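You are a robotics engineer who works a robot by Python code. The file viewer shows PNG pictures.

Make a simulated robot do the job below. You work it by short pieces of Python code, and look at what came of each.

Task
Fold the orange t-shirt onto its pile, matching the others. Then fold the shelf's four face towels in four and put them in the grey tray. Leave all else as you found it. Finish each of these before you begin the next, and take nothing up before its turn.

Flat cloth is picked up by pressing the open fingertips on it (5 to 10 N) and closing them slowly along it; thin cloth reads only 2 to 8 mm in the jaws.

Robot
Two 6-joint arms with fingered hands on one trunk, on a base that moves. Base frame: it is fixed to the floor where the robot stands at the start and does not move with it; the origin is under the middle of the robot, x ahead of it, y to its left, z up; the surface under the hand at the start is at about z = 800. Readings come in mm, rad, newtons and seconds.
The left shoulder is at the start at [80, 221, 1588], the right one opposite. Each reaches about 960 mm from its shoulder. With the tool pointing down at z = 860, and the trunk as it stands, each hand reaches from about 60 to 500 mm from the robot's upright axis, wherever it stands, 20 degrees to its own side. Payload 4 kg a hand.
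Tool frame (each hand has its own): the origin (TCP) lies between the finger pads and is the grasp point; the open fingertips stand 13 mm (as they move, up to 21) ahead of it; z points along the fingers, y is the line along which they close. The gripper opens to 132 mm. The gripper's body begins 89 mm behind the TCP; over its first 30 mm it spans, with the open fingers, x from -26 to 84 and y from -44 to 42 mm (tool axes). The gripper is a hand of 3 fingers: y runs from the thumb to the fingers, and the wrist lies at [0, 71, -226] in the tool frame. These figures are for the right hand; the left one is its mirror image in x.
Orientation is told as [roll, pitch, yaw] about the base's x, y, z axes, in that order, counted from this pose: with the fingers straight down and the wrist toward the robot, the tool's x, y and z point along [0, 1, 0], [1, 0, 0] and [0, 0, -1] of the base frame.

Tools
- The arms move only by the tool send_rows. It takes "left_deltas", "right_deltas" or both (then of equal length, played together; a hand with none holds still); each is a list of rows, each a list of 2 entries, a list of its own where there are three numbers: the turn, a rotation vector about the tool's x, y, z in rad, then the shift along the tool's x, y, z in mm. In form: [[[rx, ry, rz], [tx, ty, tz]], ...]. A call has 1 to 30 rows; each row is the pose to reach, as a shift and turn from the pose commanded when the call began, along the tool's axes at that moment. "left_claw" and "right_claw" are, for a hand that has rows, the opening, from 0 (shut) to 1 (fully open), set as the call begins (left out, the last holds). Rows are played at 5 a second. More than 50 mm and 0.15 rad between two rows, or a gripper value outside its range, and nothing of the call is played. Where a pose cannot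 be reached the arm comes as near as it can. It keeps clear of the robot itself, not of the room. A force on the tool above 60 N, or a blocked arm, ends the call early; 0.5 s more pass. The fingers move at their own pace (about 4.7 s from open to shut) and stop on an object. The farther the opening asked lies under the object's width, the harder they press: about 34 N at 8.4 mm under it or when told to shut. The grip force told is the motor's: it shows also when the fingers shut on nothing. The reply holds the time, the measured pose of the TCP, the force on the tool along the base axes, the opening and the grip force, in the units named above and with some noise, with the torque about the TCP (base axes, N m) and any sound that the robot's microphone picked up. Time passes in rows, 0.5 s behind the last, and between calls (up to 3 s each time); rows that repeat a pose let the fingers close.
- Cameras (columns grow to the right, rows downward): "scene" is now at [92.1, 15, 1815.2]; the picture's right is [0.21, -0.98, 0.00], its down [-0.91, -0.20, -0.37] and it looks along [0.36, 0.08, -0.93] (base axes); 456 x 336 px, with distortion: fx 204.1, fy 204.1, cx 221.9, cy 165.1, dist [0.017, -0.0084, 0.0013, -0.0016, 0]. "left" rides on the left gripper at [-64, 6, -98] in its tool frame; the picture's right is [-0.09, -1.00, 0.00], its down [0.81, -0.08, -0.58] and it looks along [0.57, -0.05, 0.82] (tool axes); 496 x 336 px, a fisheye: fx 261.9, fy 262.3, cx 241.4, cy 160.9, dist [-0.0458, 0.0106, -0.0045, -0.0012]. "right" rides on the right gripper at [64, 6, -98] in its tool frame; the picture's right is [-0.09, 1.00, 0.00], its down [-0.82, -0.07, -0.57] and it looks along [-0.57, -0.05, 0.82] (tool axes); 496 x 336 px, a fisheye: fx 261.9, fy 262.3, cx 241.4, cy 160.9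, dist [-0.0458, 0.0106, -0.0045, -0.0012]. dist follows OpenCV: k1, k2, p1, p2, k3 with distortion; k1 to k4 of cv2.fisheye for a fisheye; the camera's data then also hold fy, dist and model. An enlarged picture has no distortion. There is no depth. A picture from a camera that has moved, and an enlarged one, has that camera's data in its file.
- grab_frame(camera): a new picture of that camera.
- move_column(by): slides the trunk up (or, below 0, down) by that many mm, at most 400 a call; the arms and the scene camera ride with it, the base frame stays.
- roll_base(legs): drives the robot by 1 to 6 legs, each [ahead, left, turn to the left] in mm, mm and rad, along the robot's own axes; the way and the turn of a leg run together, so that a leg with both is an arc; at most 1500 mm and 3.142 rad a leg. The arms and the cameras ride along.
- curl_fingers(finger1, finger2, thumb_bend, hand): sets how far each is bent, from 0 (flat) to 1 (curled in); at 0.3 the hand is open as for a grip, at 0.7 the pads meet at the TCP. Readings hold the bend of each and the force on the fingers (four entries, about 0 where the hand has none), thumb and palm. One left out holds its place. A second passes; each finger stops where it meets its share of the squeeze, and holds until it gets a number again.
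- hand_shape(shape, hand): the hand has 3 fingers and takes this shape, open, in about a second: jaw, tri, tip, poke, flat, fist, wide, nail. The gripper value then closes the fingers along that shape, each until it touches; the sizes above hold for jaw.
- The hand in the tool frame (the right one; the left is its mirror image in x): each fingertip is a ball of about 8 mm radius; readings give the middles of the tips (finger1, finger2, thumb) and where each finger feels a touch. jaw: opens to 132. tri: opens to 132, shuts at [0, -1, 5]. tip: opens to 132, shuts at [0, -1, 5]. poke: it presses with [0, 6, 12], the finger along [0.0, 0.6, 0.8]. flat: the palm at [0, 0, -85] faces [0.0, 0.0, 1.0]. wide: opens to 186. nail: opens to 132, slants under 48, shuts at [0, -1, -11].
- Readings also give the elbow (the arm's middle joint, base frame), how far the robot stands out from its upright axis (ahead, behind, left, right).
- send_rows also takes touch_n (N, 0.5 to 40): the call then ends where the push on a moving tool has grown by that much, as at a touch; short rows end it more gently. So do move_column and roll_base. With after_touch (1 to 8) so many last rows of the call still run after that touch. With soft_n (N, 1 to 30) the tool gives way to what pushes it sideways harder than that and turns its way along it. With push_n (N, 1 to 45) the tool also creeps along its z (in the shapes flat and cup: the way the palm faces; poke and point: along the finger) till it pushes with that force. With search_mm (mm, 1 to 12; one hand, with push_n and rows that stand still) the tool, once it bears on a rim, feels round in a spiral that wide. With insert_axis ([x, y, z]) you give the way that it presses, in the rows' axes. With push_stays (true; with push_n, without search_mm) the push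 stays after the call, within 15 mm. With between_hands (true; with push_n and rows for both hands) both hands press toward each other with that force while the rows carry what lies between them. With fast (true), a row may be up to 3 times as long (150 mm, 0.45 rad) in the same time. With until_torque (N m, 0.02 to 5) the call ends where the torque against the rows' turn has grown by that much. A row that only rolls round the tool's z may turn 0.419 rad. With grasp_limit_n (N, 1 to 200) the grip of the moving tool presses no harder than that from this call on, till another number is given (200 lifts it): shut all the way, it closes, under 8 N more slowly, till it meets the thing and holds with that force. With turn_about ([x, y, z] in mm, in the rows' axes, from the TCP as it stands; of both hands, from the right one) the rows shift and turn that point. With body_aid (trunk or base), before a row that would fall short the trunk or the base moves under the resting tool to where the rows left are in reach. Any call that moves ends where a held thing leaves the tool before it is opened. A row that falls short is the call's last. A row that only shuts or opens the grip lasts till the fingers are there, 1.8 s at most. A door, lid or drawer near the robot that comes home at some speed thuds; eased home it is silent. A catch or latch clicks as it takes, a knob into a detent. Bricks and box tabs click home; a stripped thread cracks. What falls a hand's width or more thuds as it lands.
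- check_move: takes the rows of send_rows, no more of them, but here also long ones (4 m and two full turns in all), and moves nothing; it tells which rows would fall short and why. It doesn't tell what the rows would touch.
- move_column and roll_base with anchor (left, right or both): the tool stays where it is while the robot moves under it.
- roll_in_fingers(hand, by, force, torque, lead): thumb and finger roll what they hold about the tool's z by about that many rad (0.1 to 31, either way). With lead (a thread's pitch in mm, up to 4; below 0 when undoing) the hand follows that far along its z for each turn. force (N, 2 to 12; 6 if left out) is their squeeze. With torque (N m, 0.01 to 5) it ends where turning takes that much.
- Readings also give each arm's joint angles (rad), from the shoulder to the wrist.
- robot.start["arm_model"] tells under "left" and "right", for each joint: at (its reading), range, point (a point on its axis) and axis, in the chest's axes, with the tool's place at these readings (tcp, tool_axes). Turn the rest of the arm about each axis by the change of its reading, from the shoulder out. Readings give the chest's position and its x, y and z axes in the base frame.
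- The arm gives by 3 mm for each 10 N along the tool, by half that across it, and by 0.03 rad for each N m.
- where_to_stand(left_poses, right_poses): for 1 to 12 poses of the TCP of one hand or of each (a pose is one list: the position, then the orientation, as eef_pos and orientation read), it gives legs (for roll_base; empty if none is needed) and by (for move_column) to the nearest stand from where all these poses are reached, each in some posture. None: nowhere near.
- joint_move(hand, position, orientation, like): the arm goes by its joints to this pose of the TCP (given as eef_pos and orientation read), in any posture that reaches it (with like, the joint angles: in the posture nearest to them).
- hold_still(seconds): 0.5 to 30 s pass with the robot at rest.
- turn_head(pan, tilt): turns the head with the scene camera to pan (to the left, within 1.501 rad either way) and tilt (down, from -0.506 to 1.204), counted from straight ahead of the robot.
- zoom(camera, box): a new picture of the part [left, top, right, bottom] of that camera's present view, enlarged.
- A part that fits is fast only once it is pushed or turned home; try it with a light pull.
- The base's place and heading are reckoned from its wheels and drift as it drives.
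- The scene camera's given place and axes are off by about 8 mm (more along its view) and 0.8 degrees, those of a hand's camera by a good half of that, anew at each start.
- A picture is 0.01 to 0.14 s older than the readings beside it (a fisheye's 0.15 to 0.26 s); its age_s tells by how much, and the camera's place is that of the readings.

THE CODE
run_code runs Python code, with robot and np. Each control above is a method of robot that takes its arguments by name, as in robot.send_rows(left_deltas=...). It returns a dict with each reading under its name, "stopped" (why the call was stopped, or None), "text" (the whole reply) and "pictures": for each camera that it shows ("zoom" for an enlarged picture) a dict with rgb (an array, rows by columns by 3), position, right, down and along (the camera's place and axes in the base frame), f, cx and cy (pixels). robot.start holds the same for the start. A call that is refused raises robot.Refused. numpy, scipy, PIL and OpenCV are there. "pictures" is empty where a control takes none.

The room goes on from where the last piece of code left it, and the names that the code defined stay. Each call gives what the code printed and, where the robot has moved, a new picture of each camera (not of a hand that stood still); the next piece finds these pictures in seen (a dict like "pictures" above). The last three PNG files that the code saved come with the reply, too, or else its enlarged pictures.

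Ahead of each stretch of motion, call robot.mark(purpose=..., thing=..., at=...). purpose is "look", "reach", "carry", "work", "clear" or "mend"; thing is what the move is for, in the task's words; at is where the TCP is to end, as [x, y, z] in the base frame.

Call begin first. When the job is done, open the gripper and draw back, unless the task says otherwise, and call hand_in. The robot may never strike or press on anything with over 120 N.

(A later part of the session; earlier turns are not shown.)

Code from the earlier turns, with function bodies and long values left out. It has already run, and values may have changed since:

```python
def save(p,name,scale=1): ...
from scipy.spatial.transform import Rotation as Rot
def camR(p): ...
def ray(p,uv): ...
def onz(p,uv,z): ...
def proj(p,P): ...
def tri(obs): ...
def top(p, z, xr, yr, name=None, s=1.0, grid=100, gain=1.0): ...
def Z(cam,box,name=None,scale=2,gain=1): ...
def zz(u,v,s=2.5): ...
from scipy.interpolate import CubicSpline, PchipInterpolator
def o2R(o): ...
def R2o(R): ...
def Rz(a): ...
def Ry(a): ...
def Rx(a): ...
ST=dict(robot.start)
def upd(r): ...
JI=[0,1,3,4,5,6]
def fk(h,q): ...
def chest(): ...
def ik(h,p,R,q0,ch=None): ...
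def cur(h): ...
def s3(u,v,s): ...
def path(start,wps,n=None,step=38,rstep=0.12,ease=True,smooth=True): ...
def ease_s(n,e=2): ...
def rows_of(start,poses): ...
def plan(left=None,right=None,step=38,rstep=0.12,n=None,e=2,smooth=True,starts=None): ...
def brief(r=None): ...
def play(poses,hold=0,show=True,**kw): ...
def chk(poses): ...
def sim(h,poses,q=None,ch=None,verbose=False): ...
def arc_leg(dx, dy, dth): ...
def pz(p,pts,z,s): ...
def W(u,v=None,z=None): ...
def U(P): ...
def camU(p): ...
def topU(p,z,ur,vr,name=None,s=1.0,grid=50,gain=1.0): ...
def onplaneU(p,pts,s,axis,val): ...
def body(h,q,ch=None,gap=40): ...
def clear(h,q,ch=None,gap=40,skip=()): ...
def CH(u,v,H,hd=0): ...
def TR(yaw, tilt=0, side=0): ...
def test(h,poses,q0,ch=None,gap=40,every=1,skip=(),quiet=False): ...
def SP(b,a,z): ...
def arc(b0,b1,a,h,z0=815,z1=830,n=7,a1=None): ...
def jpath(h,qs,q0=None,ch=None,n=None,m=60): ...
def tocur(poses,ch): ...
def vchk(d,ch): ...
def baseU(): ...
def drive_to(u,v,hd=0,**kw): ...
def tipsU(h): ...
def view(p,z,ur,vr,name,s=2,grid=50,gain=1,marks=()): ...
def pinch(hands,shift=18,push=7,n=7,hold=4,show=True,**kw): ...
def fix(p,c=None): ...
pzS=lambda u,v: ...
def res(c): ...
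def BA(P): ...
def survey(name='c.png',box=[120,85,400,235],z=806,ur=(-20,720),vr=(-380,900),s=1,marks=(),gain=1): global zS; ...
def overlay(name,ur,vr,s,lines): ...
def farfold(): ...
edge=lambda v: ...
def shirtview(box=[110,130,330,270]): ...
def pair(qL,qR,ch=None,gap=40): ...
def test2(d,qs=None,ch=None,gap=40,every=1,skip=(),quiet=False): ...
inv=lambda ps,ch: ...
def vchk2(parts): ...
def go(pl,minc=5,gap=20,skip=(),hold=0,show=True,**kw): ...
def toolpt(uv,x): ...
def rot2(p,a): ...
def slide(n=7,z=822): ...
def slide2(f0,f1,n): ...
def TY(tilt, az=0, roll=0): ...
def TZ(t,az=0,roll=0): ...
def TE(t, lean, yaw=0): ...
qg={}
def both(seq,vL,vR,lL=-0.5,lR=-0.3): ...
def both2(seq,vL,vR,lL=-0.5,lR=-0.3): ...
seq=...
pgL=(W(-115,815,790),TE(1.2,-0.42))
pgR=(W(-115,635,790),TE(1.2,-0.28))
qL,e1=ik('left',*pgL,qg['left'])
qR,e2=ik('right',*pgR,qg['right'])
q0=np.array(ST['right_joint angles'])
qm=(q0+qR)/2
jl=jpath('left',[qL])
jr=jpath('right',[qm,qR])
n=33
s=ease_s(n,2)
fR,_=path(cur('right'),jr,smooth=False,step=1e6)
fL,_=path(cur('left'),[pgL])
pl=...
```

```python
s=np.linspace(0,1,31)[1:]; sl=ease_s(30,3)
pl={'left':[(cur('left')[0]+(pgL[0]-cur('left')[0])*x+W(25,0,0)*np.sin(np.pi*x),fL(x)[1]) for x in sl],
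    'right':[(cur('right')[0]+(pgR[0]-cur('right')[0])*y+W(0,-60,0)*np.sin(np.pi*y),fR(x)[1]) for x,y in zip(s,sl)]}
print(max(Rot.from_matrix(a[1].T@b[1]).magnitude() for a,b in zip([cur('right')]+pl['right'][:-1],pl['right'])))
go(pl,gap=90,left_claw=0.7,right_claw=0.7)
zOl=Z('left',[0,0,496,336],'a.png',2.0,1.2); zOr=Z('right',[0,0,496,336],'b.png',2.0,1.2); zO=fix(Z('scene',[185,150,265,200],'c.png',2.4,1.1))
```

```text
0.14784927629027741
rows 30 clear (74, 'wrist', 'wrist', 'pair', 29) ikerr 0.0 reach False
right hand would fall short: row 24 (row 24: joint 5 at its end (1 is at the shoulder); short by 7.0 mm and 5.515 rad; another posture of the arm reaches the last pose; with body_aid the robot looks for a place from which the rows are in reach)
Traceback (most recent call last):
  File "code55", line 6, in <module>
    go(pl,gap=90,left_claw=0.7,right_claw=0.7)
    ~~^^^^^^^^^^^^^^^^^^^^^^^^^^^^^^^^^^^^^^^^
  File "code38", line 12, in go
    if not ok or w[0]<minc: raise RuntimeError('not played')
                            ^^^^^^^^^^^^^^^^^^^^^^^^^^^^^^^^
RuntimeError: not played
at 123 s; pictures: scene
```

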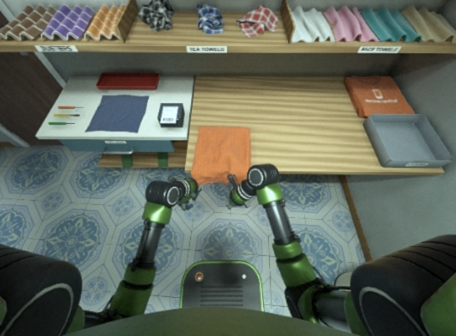

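```python
cL0,cR0=cur('left')[0],cur('right')[0]
s=ease_s(33,2); sl=ease_s(33,3)
pl={'left':[(cL0+(pgL[0]-cL0)*x+W(25,0,0)*np.sin(np.pi*x),fL(x)[1]) for x in sl],
    'right':[(cR0+(pgR[0]-cR0)*y+W(0,-60,0)*np.sin(np.pi*y),fR(x)[1]) for x,y in zip(s,sl)]}
go({h:pl[h][:17] for h in pl},gap=90,left_claw=0.7,right_claw=0.7,show=False)
go({h:pl[h][17:] for h in pl},gap=90)
zOl=Z('left',[0,0,496,336],'a.png',2.0,1.2); zOr=Z('right',[0,0,496,336],'b.png',2.0,1.2); zO=fix(Z('scene',[185,150,265,200],'c.png',2.4,1.1))
```

```text
rows 17 clear (85, 'flange', 'cam', 'pair', 3) ikerr 0.0 reach True
rows 16 clear (74, 'wrist', 'wrist', 'pair', 15) ikerr 0.0 reach True
left pos [61.9, 821.2, 790.0] ori [0.407, 1.199, 2.915] F [-0.5, 2.5, -0.5] gap 94.1 grip 0.2 q [-0.04, -0.358, 0.0, 1.253, 2.808, -1.068, 0.428]
right pos [22.6, 645.2, 789.5] ori [0.286, 1.202, 2.932] F [-5.7, -1.3, -0.5] gap 92.7 grip 0.0 q [-1.035, -0.084, 0.0, 1.038, -2.021, -1.538, -1.002]
t 130.8 base [-398.0, 795.9, -0.207] chest [-397.0, 793.5, 1407.3] stopped: None
at 131 s; pictures: scene, right, left, a.png, b.png, c.png
```

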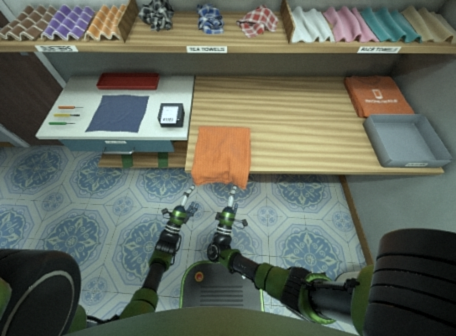

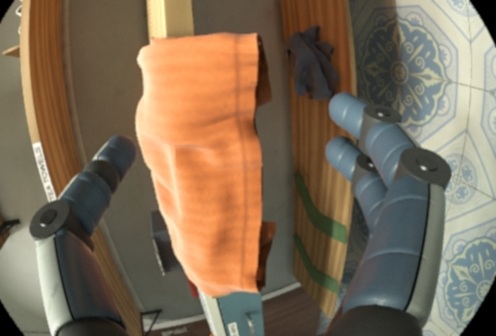

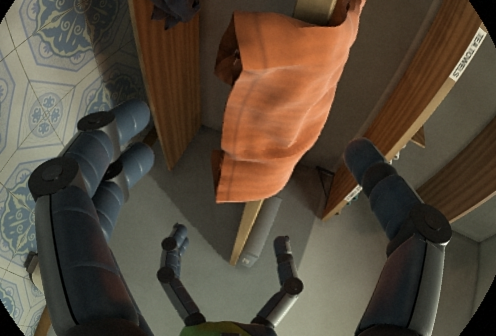

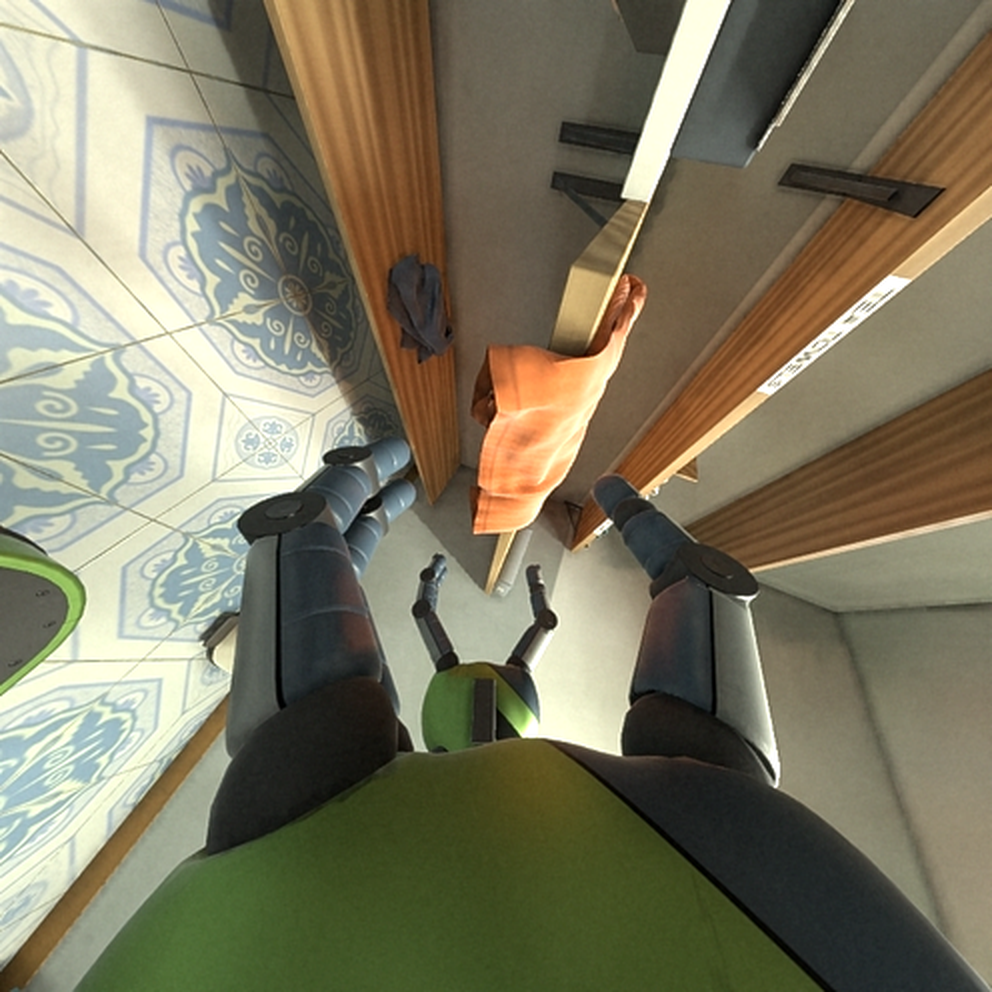

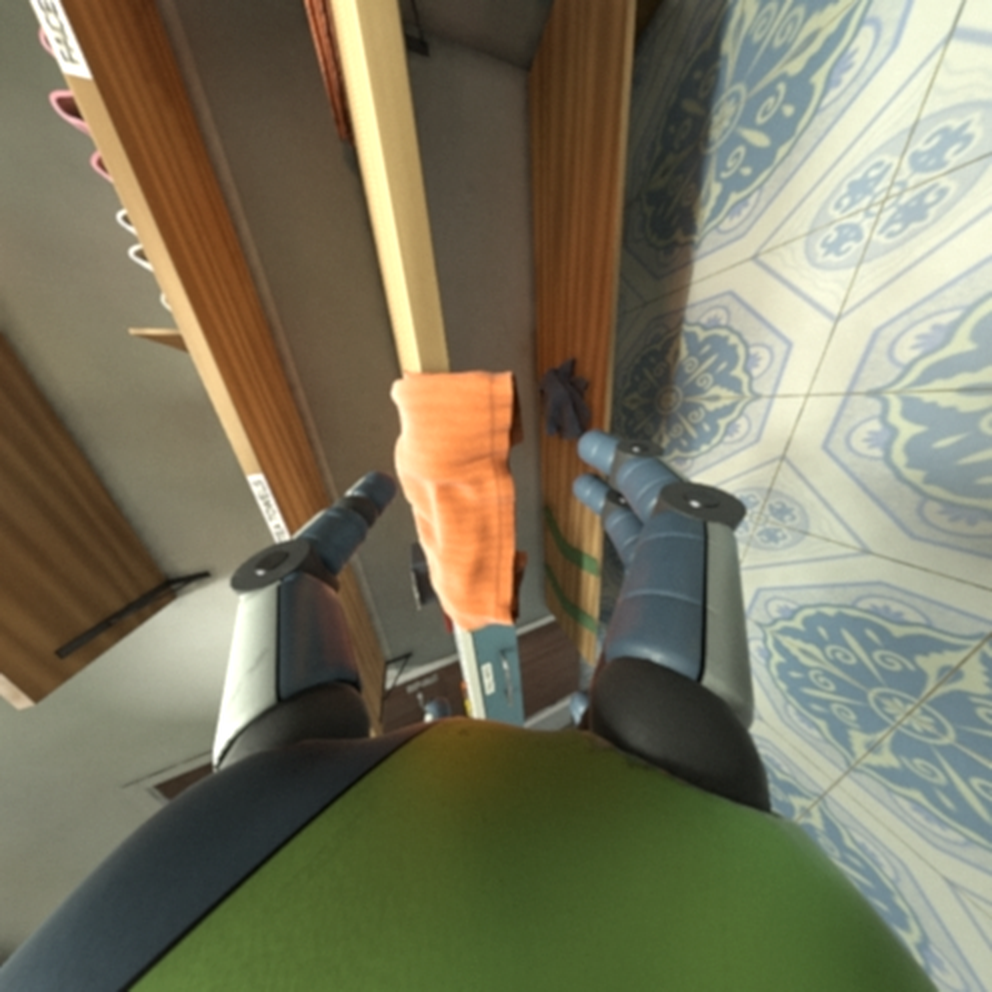

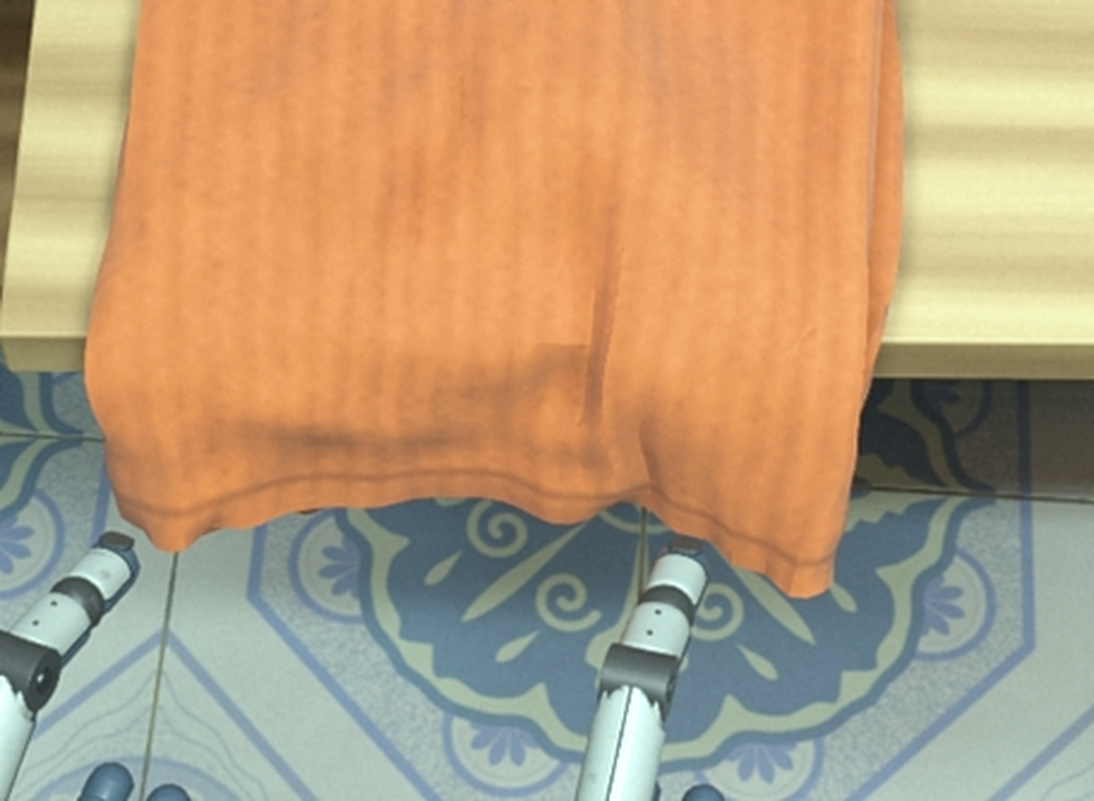

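```python
for n,obs in [('hem R',[(zO,s3(832,590,2.4)),(zOr,s3(513,373,2)),(zOl,s3(476,532,2))]),('hem L',[(zO,s3(120,515,2.4)),(zOl,s3(488,347,2))]),('hem Llow',[(zO,s3(165,551,2.4)),(zOl,s3(497,412,2))]),
  ('table corner top',[(zO,s3(2,336,2.4)),(zOl,s3(612,272,2))]),('table corner bot',[(zO,s3(14,371,2.4)),(zOl,s3(569,267,2))]),('crease',[(zO,s3(645,488,2.4)),(zOr,s3(497,470,2)),(zOl,s3(480,487,2))]),
  ('inner R',[(zOr,s3(522,440,2)),(zOl,s3(474,486,2))]),('inner L',[(zOr,s3(526,556,2)),(zOl,s3(472,408,2))])]:
    X,e=tri(obs); print(n,U(X).round(),np.round(e,1))
z1_=Z('left',[190,0,370,215],'a.png',2.2,1.3); z2_=Z('right',[125,15,305,310],'b.png',2.2,1.1)
print(tipsU('left').round(),tipsU('right').round())
```

```text
hem R [-54. 576. 749.] [2.9 3.2 1.8]
hem L [-24. 829. 742.] [2.6 2.6]
hem Llow [-50. 807. 764.] [0.7 0.7]
table corner top [ 15. 868. 800.] [4.  4.1]
table corner bot [ 15. 867. 775.] [3.2 3.2]
crease [-16. 647. 746.] [4.1 7.9 7.6]
inner R [ -7. 625. 723.] [1.3 1.3]
inner L [ -5. 762. 722.] [0.7 0.7]
[[-125.  824.  735.]
 [-134.  802.  740.]
 [ -90.  814.  839.]] [[-133.  622.  739.]
 [-128.  645.  736.]
 [ -91.  634.  840.]]
at 131 s; pictures: a.png, b.png
```

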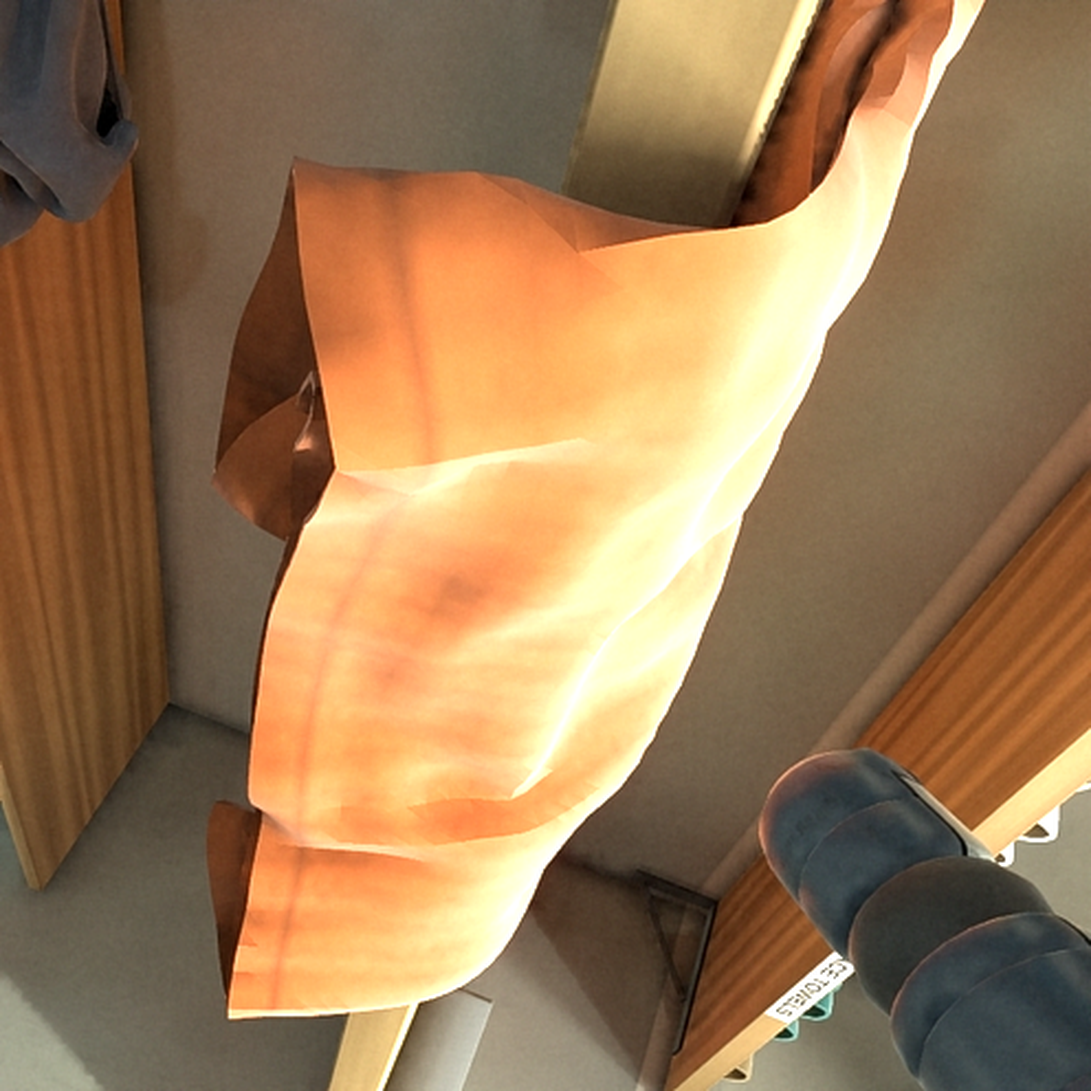

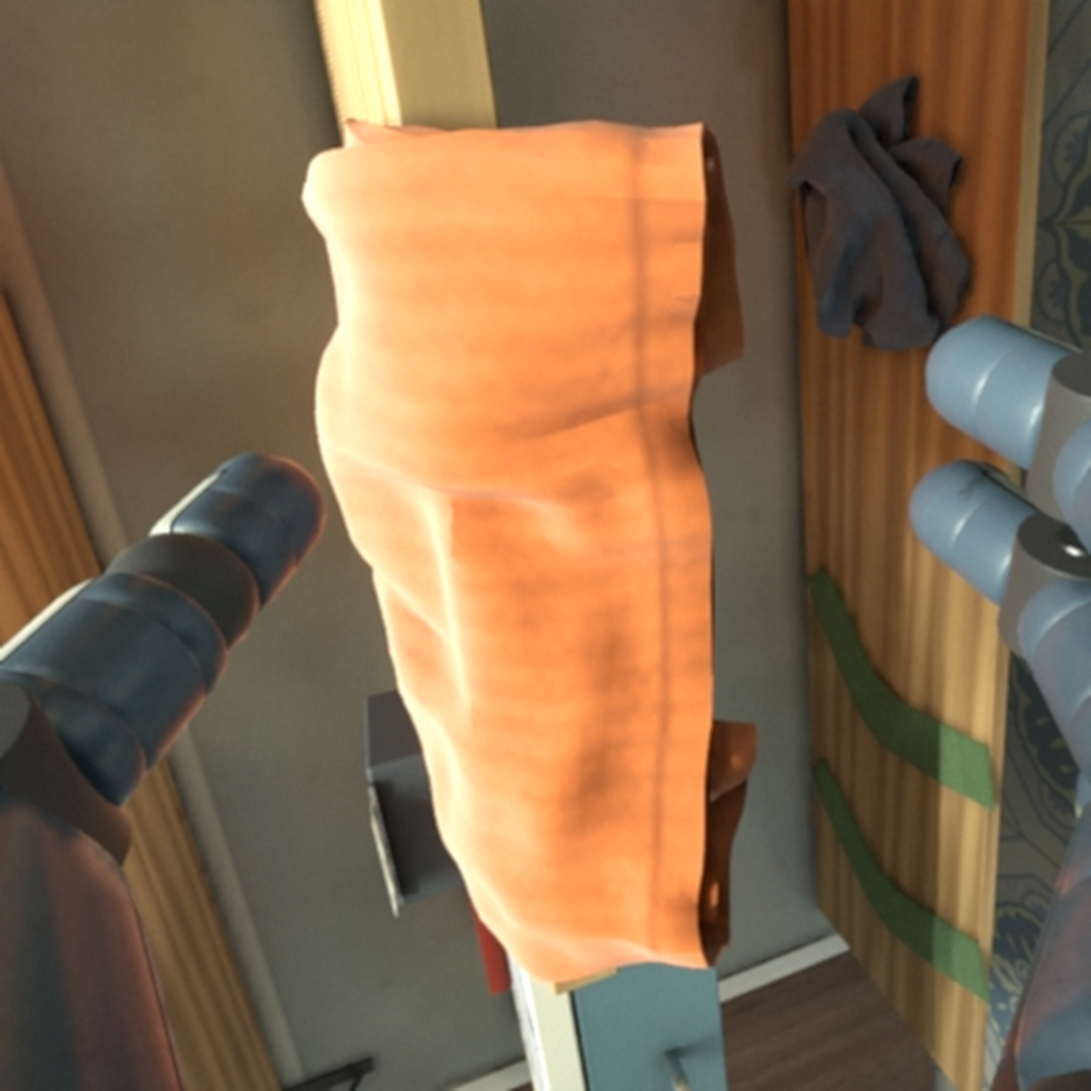

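```python
def tcp_for(finger_pt,R,gap):
    # TCP that puts the middle of the two fingertips at finger_pt
    return finger_pt-R@np.array([0,gap/2+8,5.])
vL,vR=796,606; lL,lR=-0.42,-0.28
RLs,RRs=TE(1.5,lL),TE(1.5,lR)
ap={'left':[(tcp_for(W(-75,vL+22,704),RLs,132),TE(1.42,lL)),(tcp_for(W(14,vL,704),RLs,132),RLs)],'right':[(tcp_for(W(-75,vR+18,704),RRs,132),TE(1.42,lR)),(tcp_for(W(14,vR,704),RRs,132),RRs)]}
pl=plan(**ap,step=18); q=test2(pl,every=3,gap=132); chk(pl)
```

```text
l [-109  817  788] [-0.03 -0.32  1.19  2.8  -1.12  0.42] e0 (165, 'cam', 'table') r [-110  634  788] [-1.01 -0.05  0.97 -2.05 -1.55 -0.96] e0 (187, 'flange', 'table') (75, 'wrist', 'wrist')
 l [-67 820 778] [-0.   -0.04  0.7   2.82 -1.52  0.3 ] e0 (127, 'cam', 'table') r [-68 624 778] [-0.86  0.3   0.21 -2.22 -1.84 -0.52] e4 (150, 'flange', 'table') (80, 'wrist', 'wrist')
 l [-18 812 778] [-0.04  0.25  0.21  2.84 -1.73  0.21] e3 (79, 'cam', 'table') r [-19 614 778] [-0.71  0.33  0.21 -2.35 -1.78 -0.49] e21 (106, 'flange', 'table') (90, 'wrist', 'wrist')
 l [ 15 798 778] [-0.07  0.3   0.21  2.86 -1.68  0.2 ] e18 (48, 'cam', 'table') r [ 14 607 778] [-0.63  0.36  0.21 -2.43 -1.73 -0.46] e33 (78, 'flange', 'table') (89, 'wrist', 'wrist')
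max err 33.2 jump 0.34 {'left': (48, 'cam', 'table'), 'right': (78, 'flange', 'table'), 'pair': (75, 'wrist', 'wrist')}
left hand would fall short: row 7, 8, 9, 10 (row 7: joint 4 at its end (1 is at the shoulder); short by 4.0 mm and 0.0 rad; the last pose is in reach with the trunk moved by -100.0 mm; with body_aid the robot looks for a place from which the rows are in reach)
right hand would fall short: row 4, 5, 6, 7, 8, 9, 10 (row 4: the arm is stretched; short by 4.0 mm and 0.017 rad; the last pose is in reach with the trunk moved by -150.0 mm; with body_aid the robot looks for a place from which the rows are in reach)
left fingertips at the last pose, as now bent (base frame): [[193.0, 783.0, 724.0], [178.0, 764.0, 725.0], [192.0, 773.0, 833.0]]
right fingertips at the last pose, as now bent (base frame): [[139.0, 578.0, 724.0], [151.0, 599.0, 724.0], [152.0, 587.0, 833.0]]
at 131 s; pictures: scene
```

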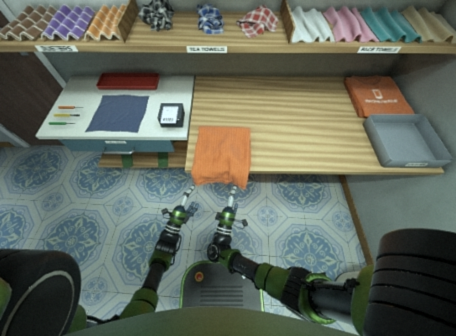

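```python
b=baseU(); ch7=CH(b[0],b[1],1257,b[2])
lL=-0.52
RLs,RRs=TE(1.5,lL),TE(1.5,lR)
ap={'left':[(tcp_for(W(-75,vL+26,704),RLs,132),TE(1.42,lL)),(tcp_for(W(14,vL,704),RLs,132),RLs)],'right':[(tcp_for(W(-75,vR+18,704),RRs,132),TE(1.42,lR)),(tcp_for(W(14,vR,704),RRs,132),RRs)]}
pl=plan(**ap,step=18); pl={h:[cur(h)]+pl[h] for h in pl}; q=test2(pl,None,ch7,every=3,gap=132); vchk2([(pl,ch7)])
d={'left':[(W(-40,vL,795),TE(1.4,lL)),(W(10,vL,835),TE(1.2,lL)),(W(0,vL,795),TE(1.25,lL))],'right':[(W(-40,vR,795),TE(1.4,lR)),(W(10,vR,835),TE(1.2,lR)),(W(0,vR,795),TE(1.25,lR))]}
test2(d,q,ch7);
```

```text
l [-115  815  790] [-0.05 -0.57  1.89  2.68 -0.67  0.64] e0 (170, 'cam', 'table') r [-116  635  790] [-1.02 -0.29  1.72 -1.96 -1.33 -1.44] e0 (192, 'flange', 'table') (92, 'wrist', 'wrist')
 l [-83 823 779] [ 0.08 -0.42  1.64  2.59 -1.    0.71] e0 (136, 'cam', 'table') r [-84 628 779] [-0.91 -0.21  1.51 -2.18 -1.36 -1.19] e0 (164, 'flange', 'table') (116, 'wrist', 'wrist')
 l [-35 822 778] [ 0.08 -0.26  1.48  2.62 -1.1   0.67] e0 (91, 'cam', 'table') r [-36 617 778] [-0.75 -0.12  1.36 -2.33 -1.33 -1.01] e0 (117, 'flange', 'table') (124, 'wrist', 'wrist')
 l [  9 802 778] [-0.   -0.14  1.34  2.7  -1.1   0.57] e0 (42, 'cam', 'table') r [  9 608 778] [-0.64 -0.03  1.24 -2.42 -1.31 -0.89] e0 (73, 'flange', 'table') (107, 'wrist', 'wrist')
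 l [ 15 798 778] [-0.02 -0.12  1.32  2.71 -1.11  0.55] e0 (36, 'cam', 'table') r [ 14 607 778] [-0.62 -0.02  1.22 -2.43 -1.31 -0.88] e0 (68, 'flange', 'table') (104, 'wrist', 'wrist')
max err 0.0 jump 0.16 {'left': (36, 'cam', 'table'), 'right': (68, 'flange', 'table'), 'pair': (92, 'wrist', 'wrist')}
every row is in reach
 l [-40 796 795] [-0.03 -0.32  1.61  2.67 -0.93  0.64] e0 (86, 'cam', 'table') r [-40 606 795] [-0.74 -0.19  1.51 -2.27 -1.23 -1.1 ] e0 (121, 'flange', 'table') (111, 'wrist', 'wrist')
 l [ 10 796 835] [-0.03 -0.25  1.8   2.37 -0.55  1.04] e0 (54, 'cam', 'table') r [ 10 606 835] [-0.64 -0.14  1.73 -1.99 -0.91 -1.42] e0 (88, 'flange', 'table') (123, 'flange', 'flange')
 l [  0 796 795] [-0.03 -0.25  1.65  2.54 -0.71  0.82] e0 (47, 'cam', 'table') r [  0 606 795] [-0.66 -0.14  1.57 -2.13 -1.02 -1.23] e0 (80, 'flange', 'table') (119, 'wrist', 'wrist')
max err 0.0 jump 0.4 {'left': (47, 'cam', 'table'), 'right': (80, 'flange', 'table'), 'pair': (111, 'wrist', 'wrist')}
at 131 s; pictures: scene
```

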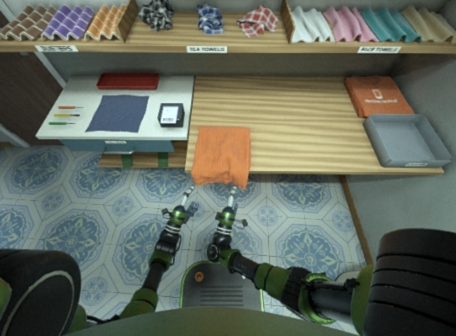

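```python
robot.mark(purpose='reach',thing='orange t-shirt',at=ap['left'][-1][0].round().tolist())
r=upd(robot.move_column(by=-150,anchor='both')); print(r['stopped'],ST['chest position'],U(cur('left')[0]).round(),U(cur('right')[0]).round())
ap={'left':[(tcp_for(W(-95,vL+26,706),RLs,132),TE(1.45,lL)),(tcp_for(W(8,vL,704),RLs,132),RLs)],'right':[(tcp_for(W(-95,vR+22,706),RRs,132),TE(1.45,lR)),(tcp_for(W(8,vR,704),RRs,132),RRs)]}
pl=plan(**ap,step=12,rstep=0.05)
go(pl,gap=132,left_claw=1.0,right_claw=1.0); print(tipsU('left').round(),tipsU('right').round())
zOl=Z('left',[0,0,496,336],'a.png',2.0,1.2); zOr=Z('right',[0,0,496,336],'b.png',2.0,1.2)
```

```text
None [-397.6, 793.3, 1259.8] [-115.  816.  791.] [-115.  635.  791.]
rows 17 clear (41, 'cam', 'table', 'left', 16) ikerr 0.0 reach True
left pos [179.4, 777.9, 777.9] ori [0.646, 1.498, 3.051] F [-1.5, 2.5, -0.2] gap 131.3 grip 0.1 q [-0.016, -0.141, 0.0, 1.333, 2.714, -1.117, 0.553]
right pos [137.6, 592.0, 776.8] ori [0.304, 1.494, 2.95] F [-5.8, -0.6, -1.3] gap 130.4 grip 0.0 q [-0.644, -0.033, 0.0, 1.229, -2.417, -1.325, -0.894]
t 137.4 base [-398.0, 795.9, -0.207] chest [-396.3, 793.2, 1259.8] stopped: None
[[ 14. 805. 704.]
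 [  2. 785. 704.]
 [ 18. 796. 853.]] [[  4. 595. 703.]
 [ 11. 618. 702.]
 [ 17. 606. 851.]]
at 137 s; pictures: scene, right, left, a.png, b.png
```

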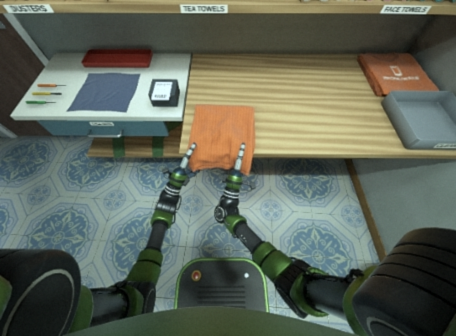

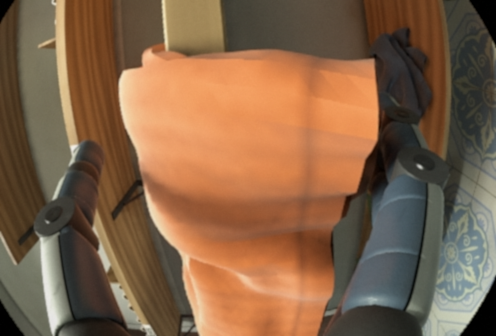

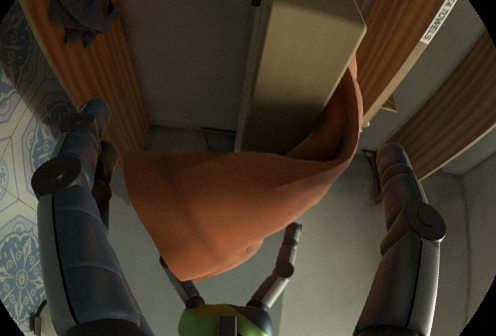

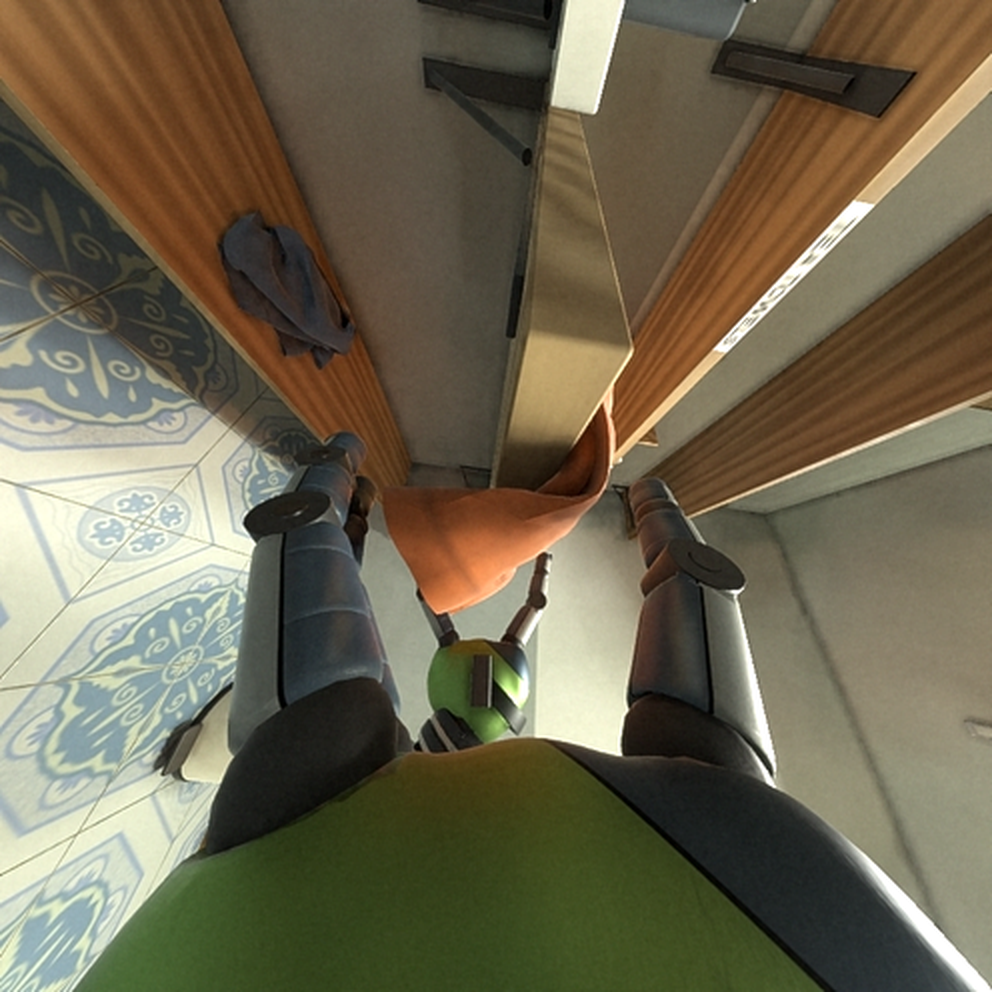

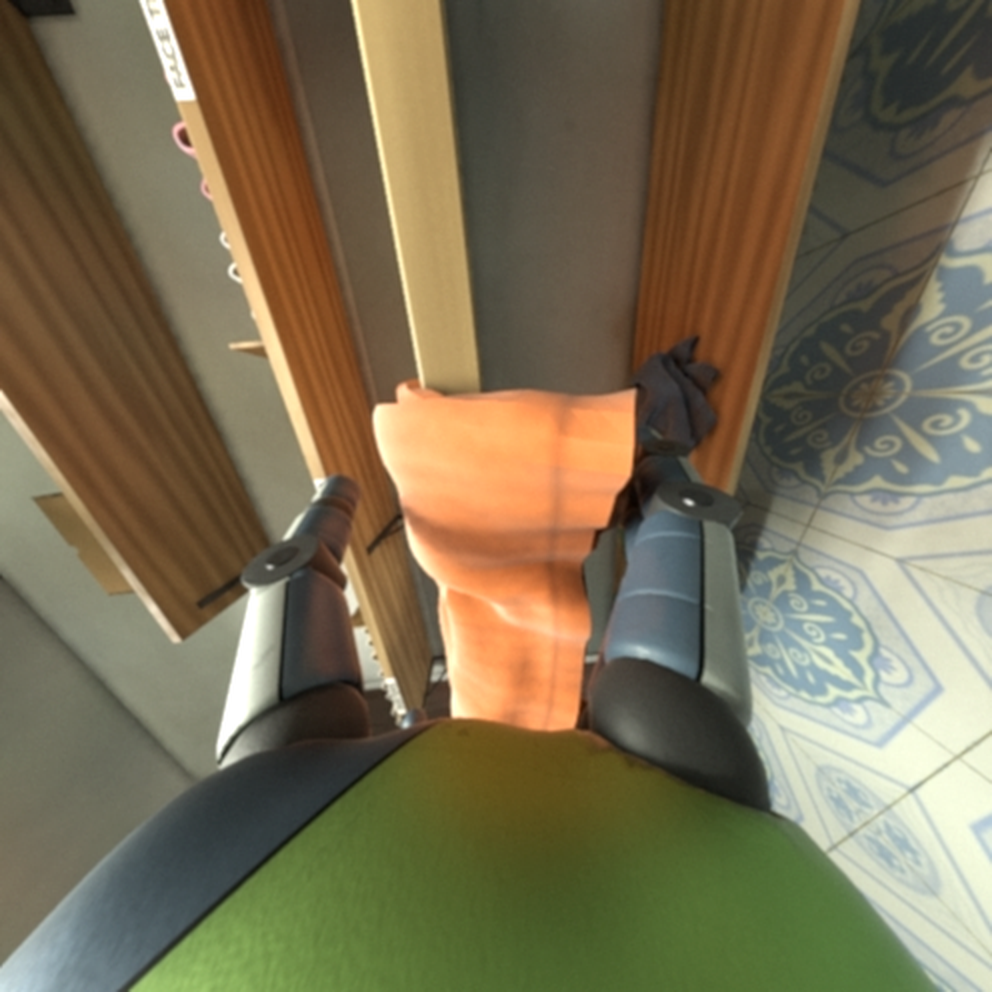

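```python
robot.mark(purpose='mend',thing='orange t-shirt',at=W(-42,vL,795).round().tolist())
n=16; fu=PchipInterpolator([0,.35,.7,1],[8,-5,-22,-42]); fz=PchipInterpolator([0,.35,.7,1],[704,735,765,788])
pl={'left':[],'right':[]}
for i in range(1,n+1):
    x=i/n; g=132-(132-44)*x
    pl['left'].append((tcp_for(W(float(fu(x)),vL+6*x,float(fz(x))),RLs,g),RLs)); pl['right'].append((tcp_for(W(float(fu(x)),vR,float(fz(x))),RRs,g),RRs))
go(pl,gap=80,left_claw=0.33,right_claw=0.33); print(tipsU('left').round(),tipsU('right').round())
zO=fix(Z('scene',[180,125,270,185],'c.png',2.4,1.1)); Z('left',[120,20,400,320],'a.png',2.0,1.3); Z('right',[100,20,380,320],'b.png',2.0,1.1);
```

```text
rows 16 clear (43, 'cam', 'table', 'left', 0) ikerr 0.0 reach True
left pos [138.0, 792.1, 813.7] ori [0.429, 1.501, 2.834] F [-0.2, 1.7, -0.5] gap 18.2 grip 0.8 q [0.009, -0.293, 0.0, 1.581, 2.662, -1.042, 0.618]
right pos [96.1, 600.5, 813.9] ori [0.304, 1.503, 2.948] F [-5.6, -0.5, -1.3] gap 42.6 grip 0.0 q [-0.728, -0.162, 0.0, 1.471, -2.36, -1.302, -1.03]
t 140.6 base [-398.0, 795.9, -0.207] chest [-397.0, 793.2, 1259.8] stopped: stopped in row 14 (right hand): the held thing left the tool; the commanded pose is now the measured one
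Traceback (most recent call last):
  File "code61", line 8, in <module>
    go(pl,gap=80,left_claw=0.33,right_claw=0.33); print(tipsU('left').round(),tipsU('right').round())
    ~~^^^^^^^^^^^^^^^^^^^^^^^^^^^^^^^^^^^^^^^^^^
  File "code38", line 16, in go
    if 'touch_n' not in kw: raise RuntimeError('stopped: '+str(r['stopped']))
                            ^^^^^^^^^^^^^^^^^^^^^^^^^^^^^^^^^^^^^^^^^^^^^^^^^
RuntimeError: stopped: stopped in row 14 (right hand): the held thing left the tool; the commanded pose is now the measured one
at 141 s; pictures: scene, right, left
```

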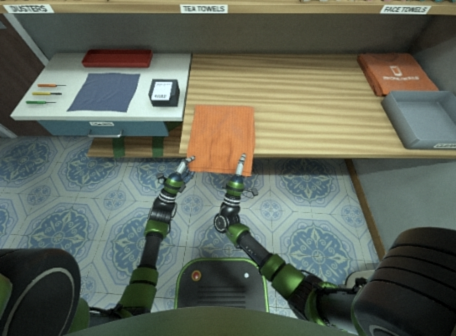

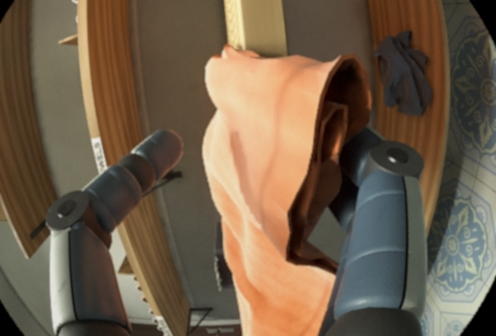

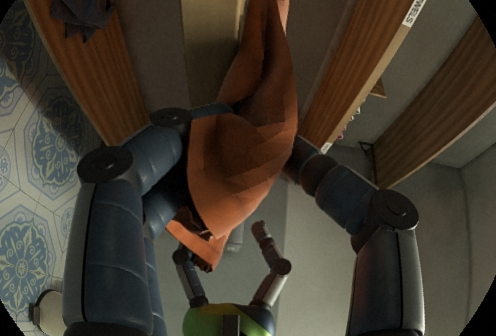

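```python
print(tipsU('left').round(),tipsU('right').round()); print(ST['left_fingertips'],ST['left_bend'],ST['right_fingertips'],ST['right_bend'])
zO=fix(Z('scene',[180,125,270,185],'c.png',2.4,1.1)); zl_=Z('left',[120,20,400,320],'a.png',2.0,1.5); zr_=Z('right',[120,20,400,320],'b.png',2.0,1.0);
```

```text
[[-26. 812. 797.]
 [-38. 791. 800.]
 [-30. 801. 830.]] [[-34. 594. 785.]
 [-28. 617. 784.]
 [-28. 606. 844.]]
[[-12.1, 15.7, 4.1], [12.3, 14.2, 4.3], [0.2, -16.1, 3.2]] [0.65, 0.66, 0.65] [[12.1, 28.9, 5.6], [-11.5, 28.9, 5.2], [0.2, -30.4, 4.7]] [0.57, 0.57, 0.57]
at 142 s; pictures: c.png, a.png, b.png
```

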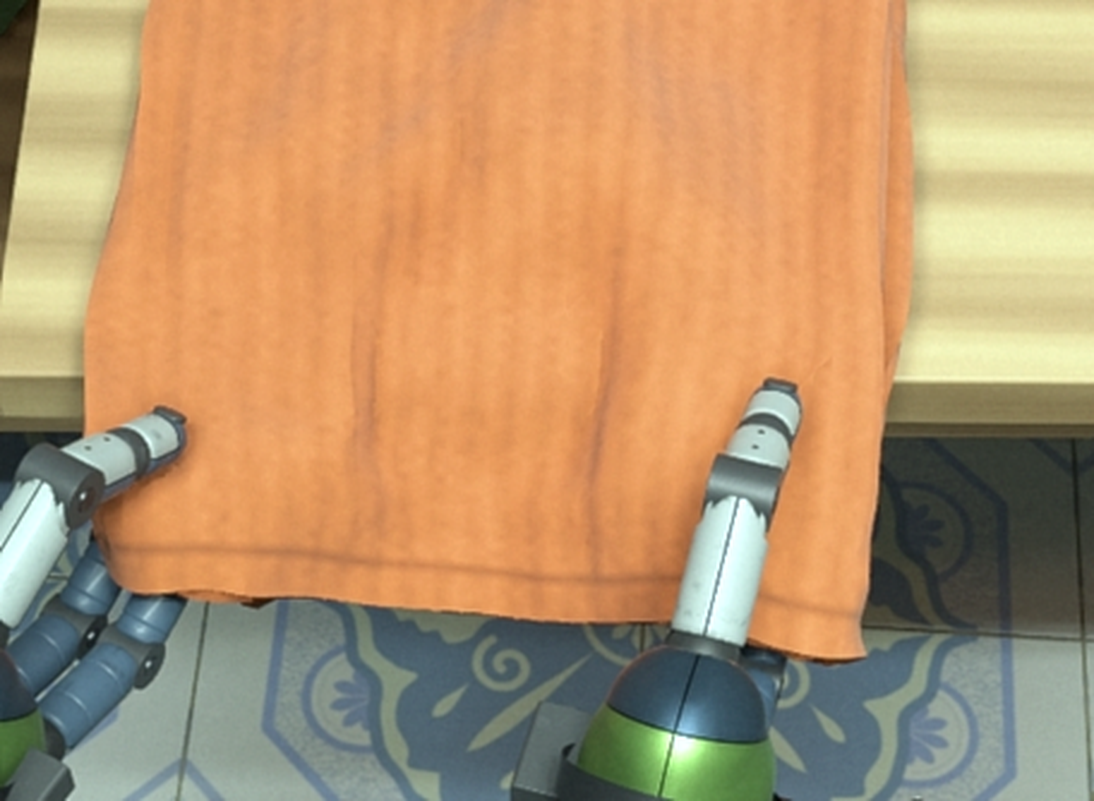

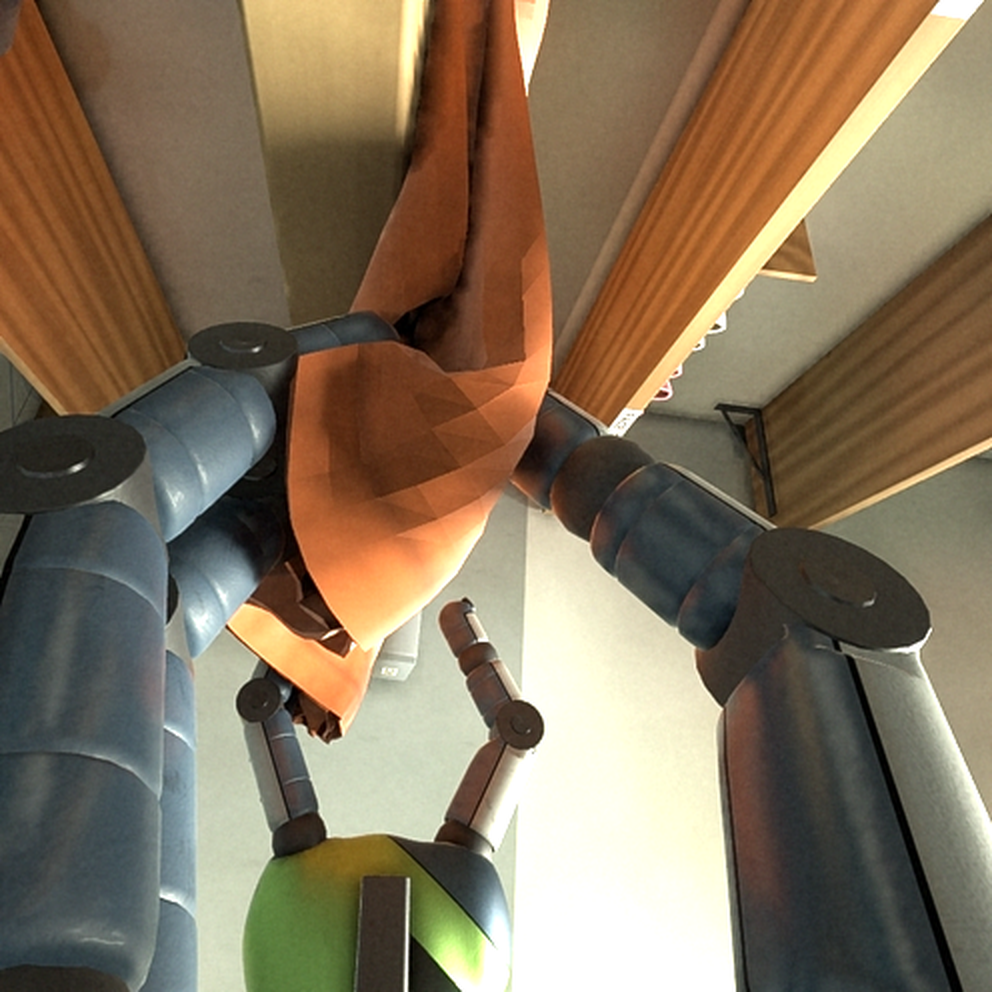

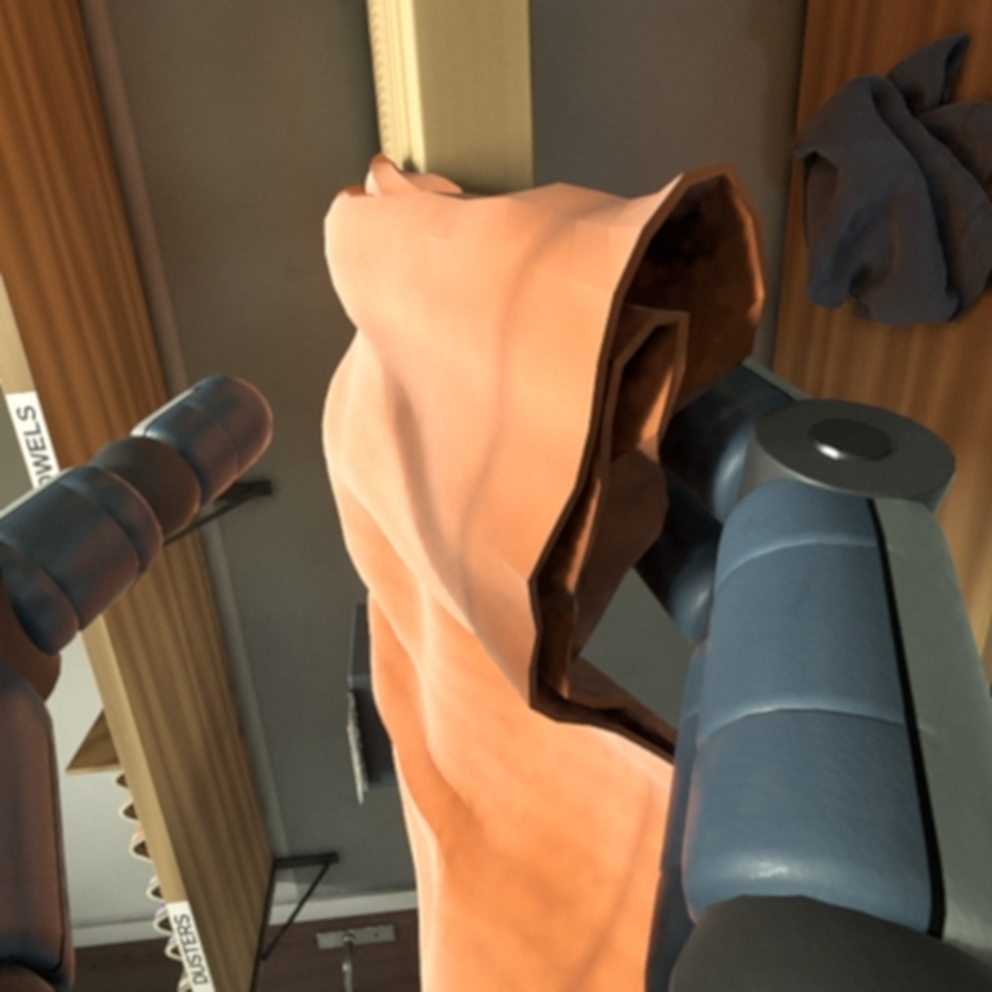

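```python
pl=plan(left=[(cur('left')[0]+W(-9,3,-4),RLs)],right=[(cur('right')[0]+W(-12,2,-6),RRs)],n=4,e=0)
r=play(pl,hold=6,left_claw=0.0,right_claw=0.0,grasp_limit_n=15)
print(tipsU('left').round(),tipsU('right').round())
zl_=Z('left',[120,20,400,320],'a.png',2.0,1.5); zr_=Z('right',[120,20,400,320],'b.png',2.0,1.0);
```

```text
left pos [130.2, 796.8, 809.7] ori [0.56, 1.501, 2.964] F [-0.1, 1.9, 0.2] gap 10.8 grip 14.8 q [0.019, -0.311, 0.0, 1.578, 2.665, -1.065, 0.621]
right pos [84.4, 605.0, 808.0] ori [0.311, 1.503, 2.955] F [-5.5, -0.6, -0.9] gap 0.0 grip 15.0 q [-0.761, -0.176, 0.0, 1.466, -2.347, -1.339, -1.04]
t 144.4 base [-398.0, 795.9, -0.207] chest [-396.8, 793.2, 1259.8] stopped: None
[[-35. 815. 801.]
 [-47. 794. 801.]
 [-42. 806. 818.]] [[-45. 595. 804.]
 [-37. 618. 801.]
 [-42. 608. 818.]]
at 146 s; pictures: scene, right, left, a.png, b.png
```

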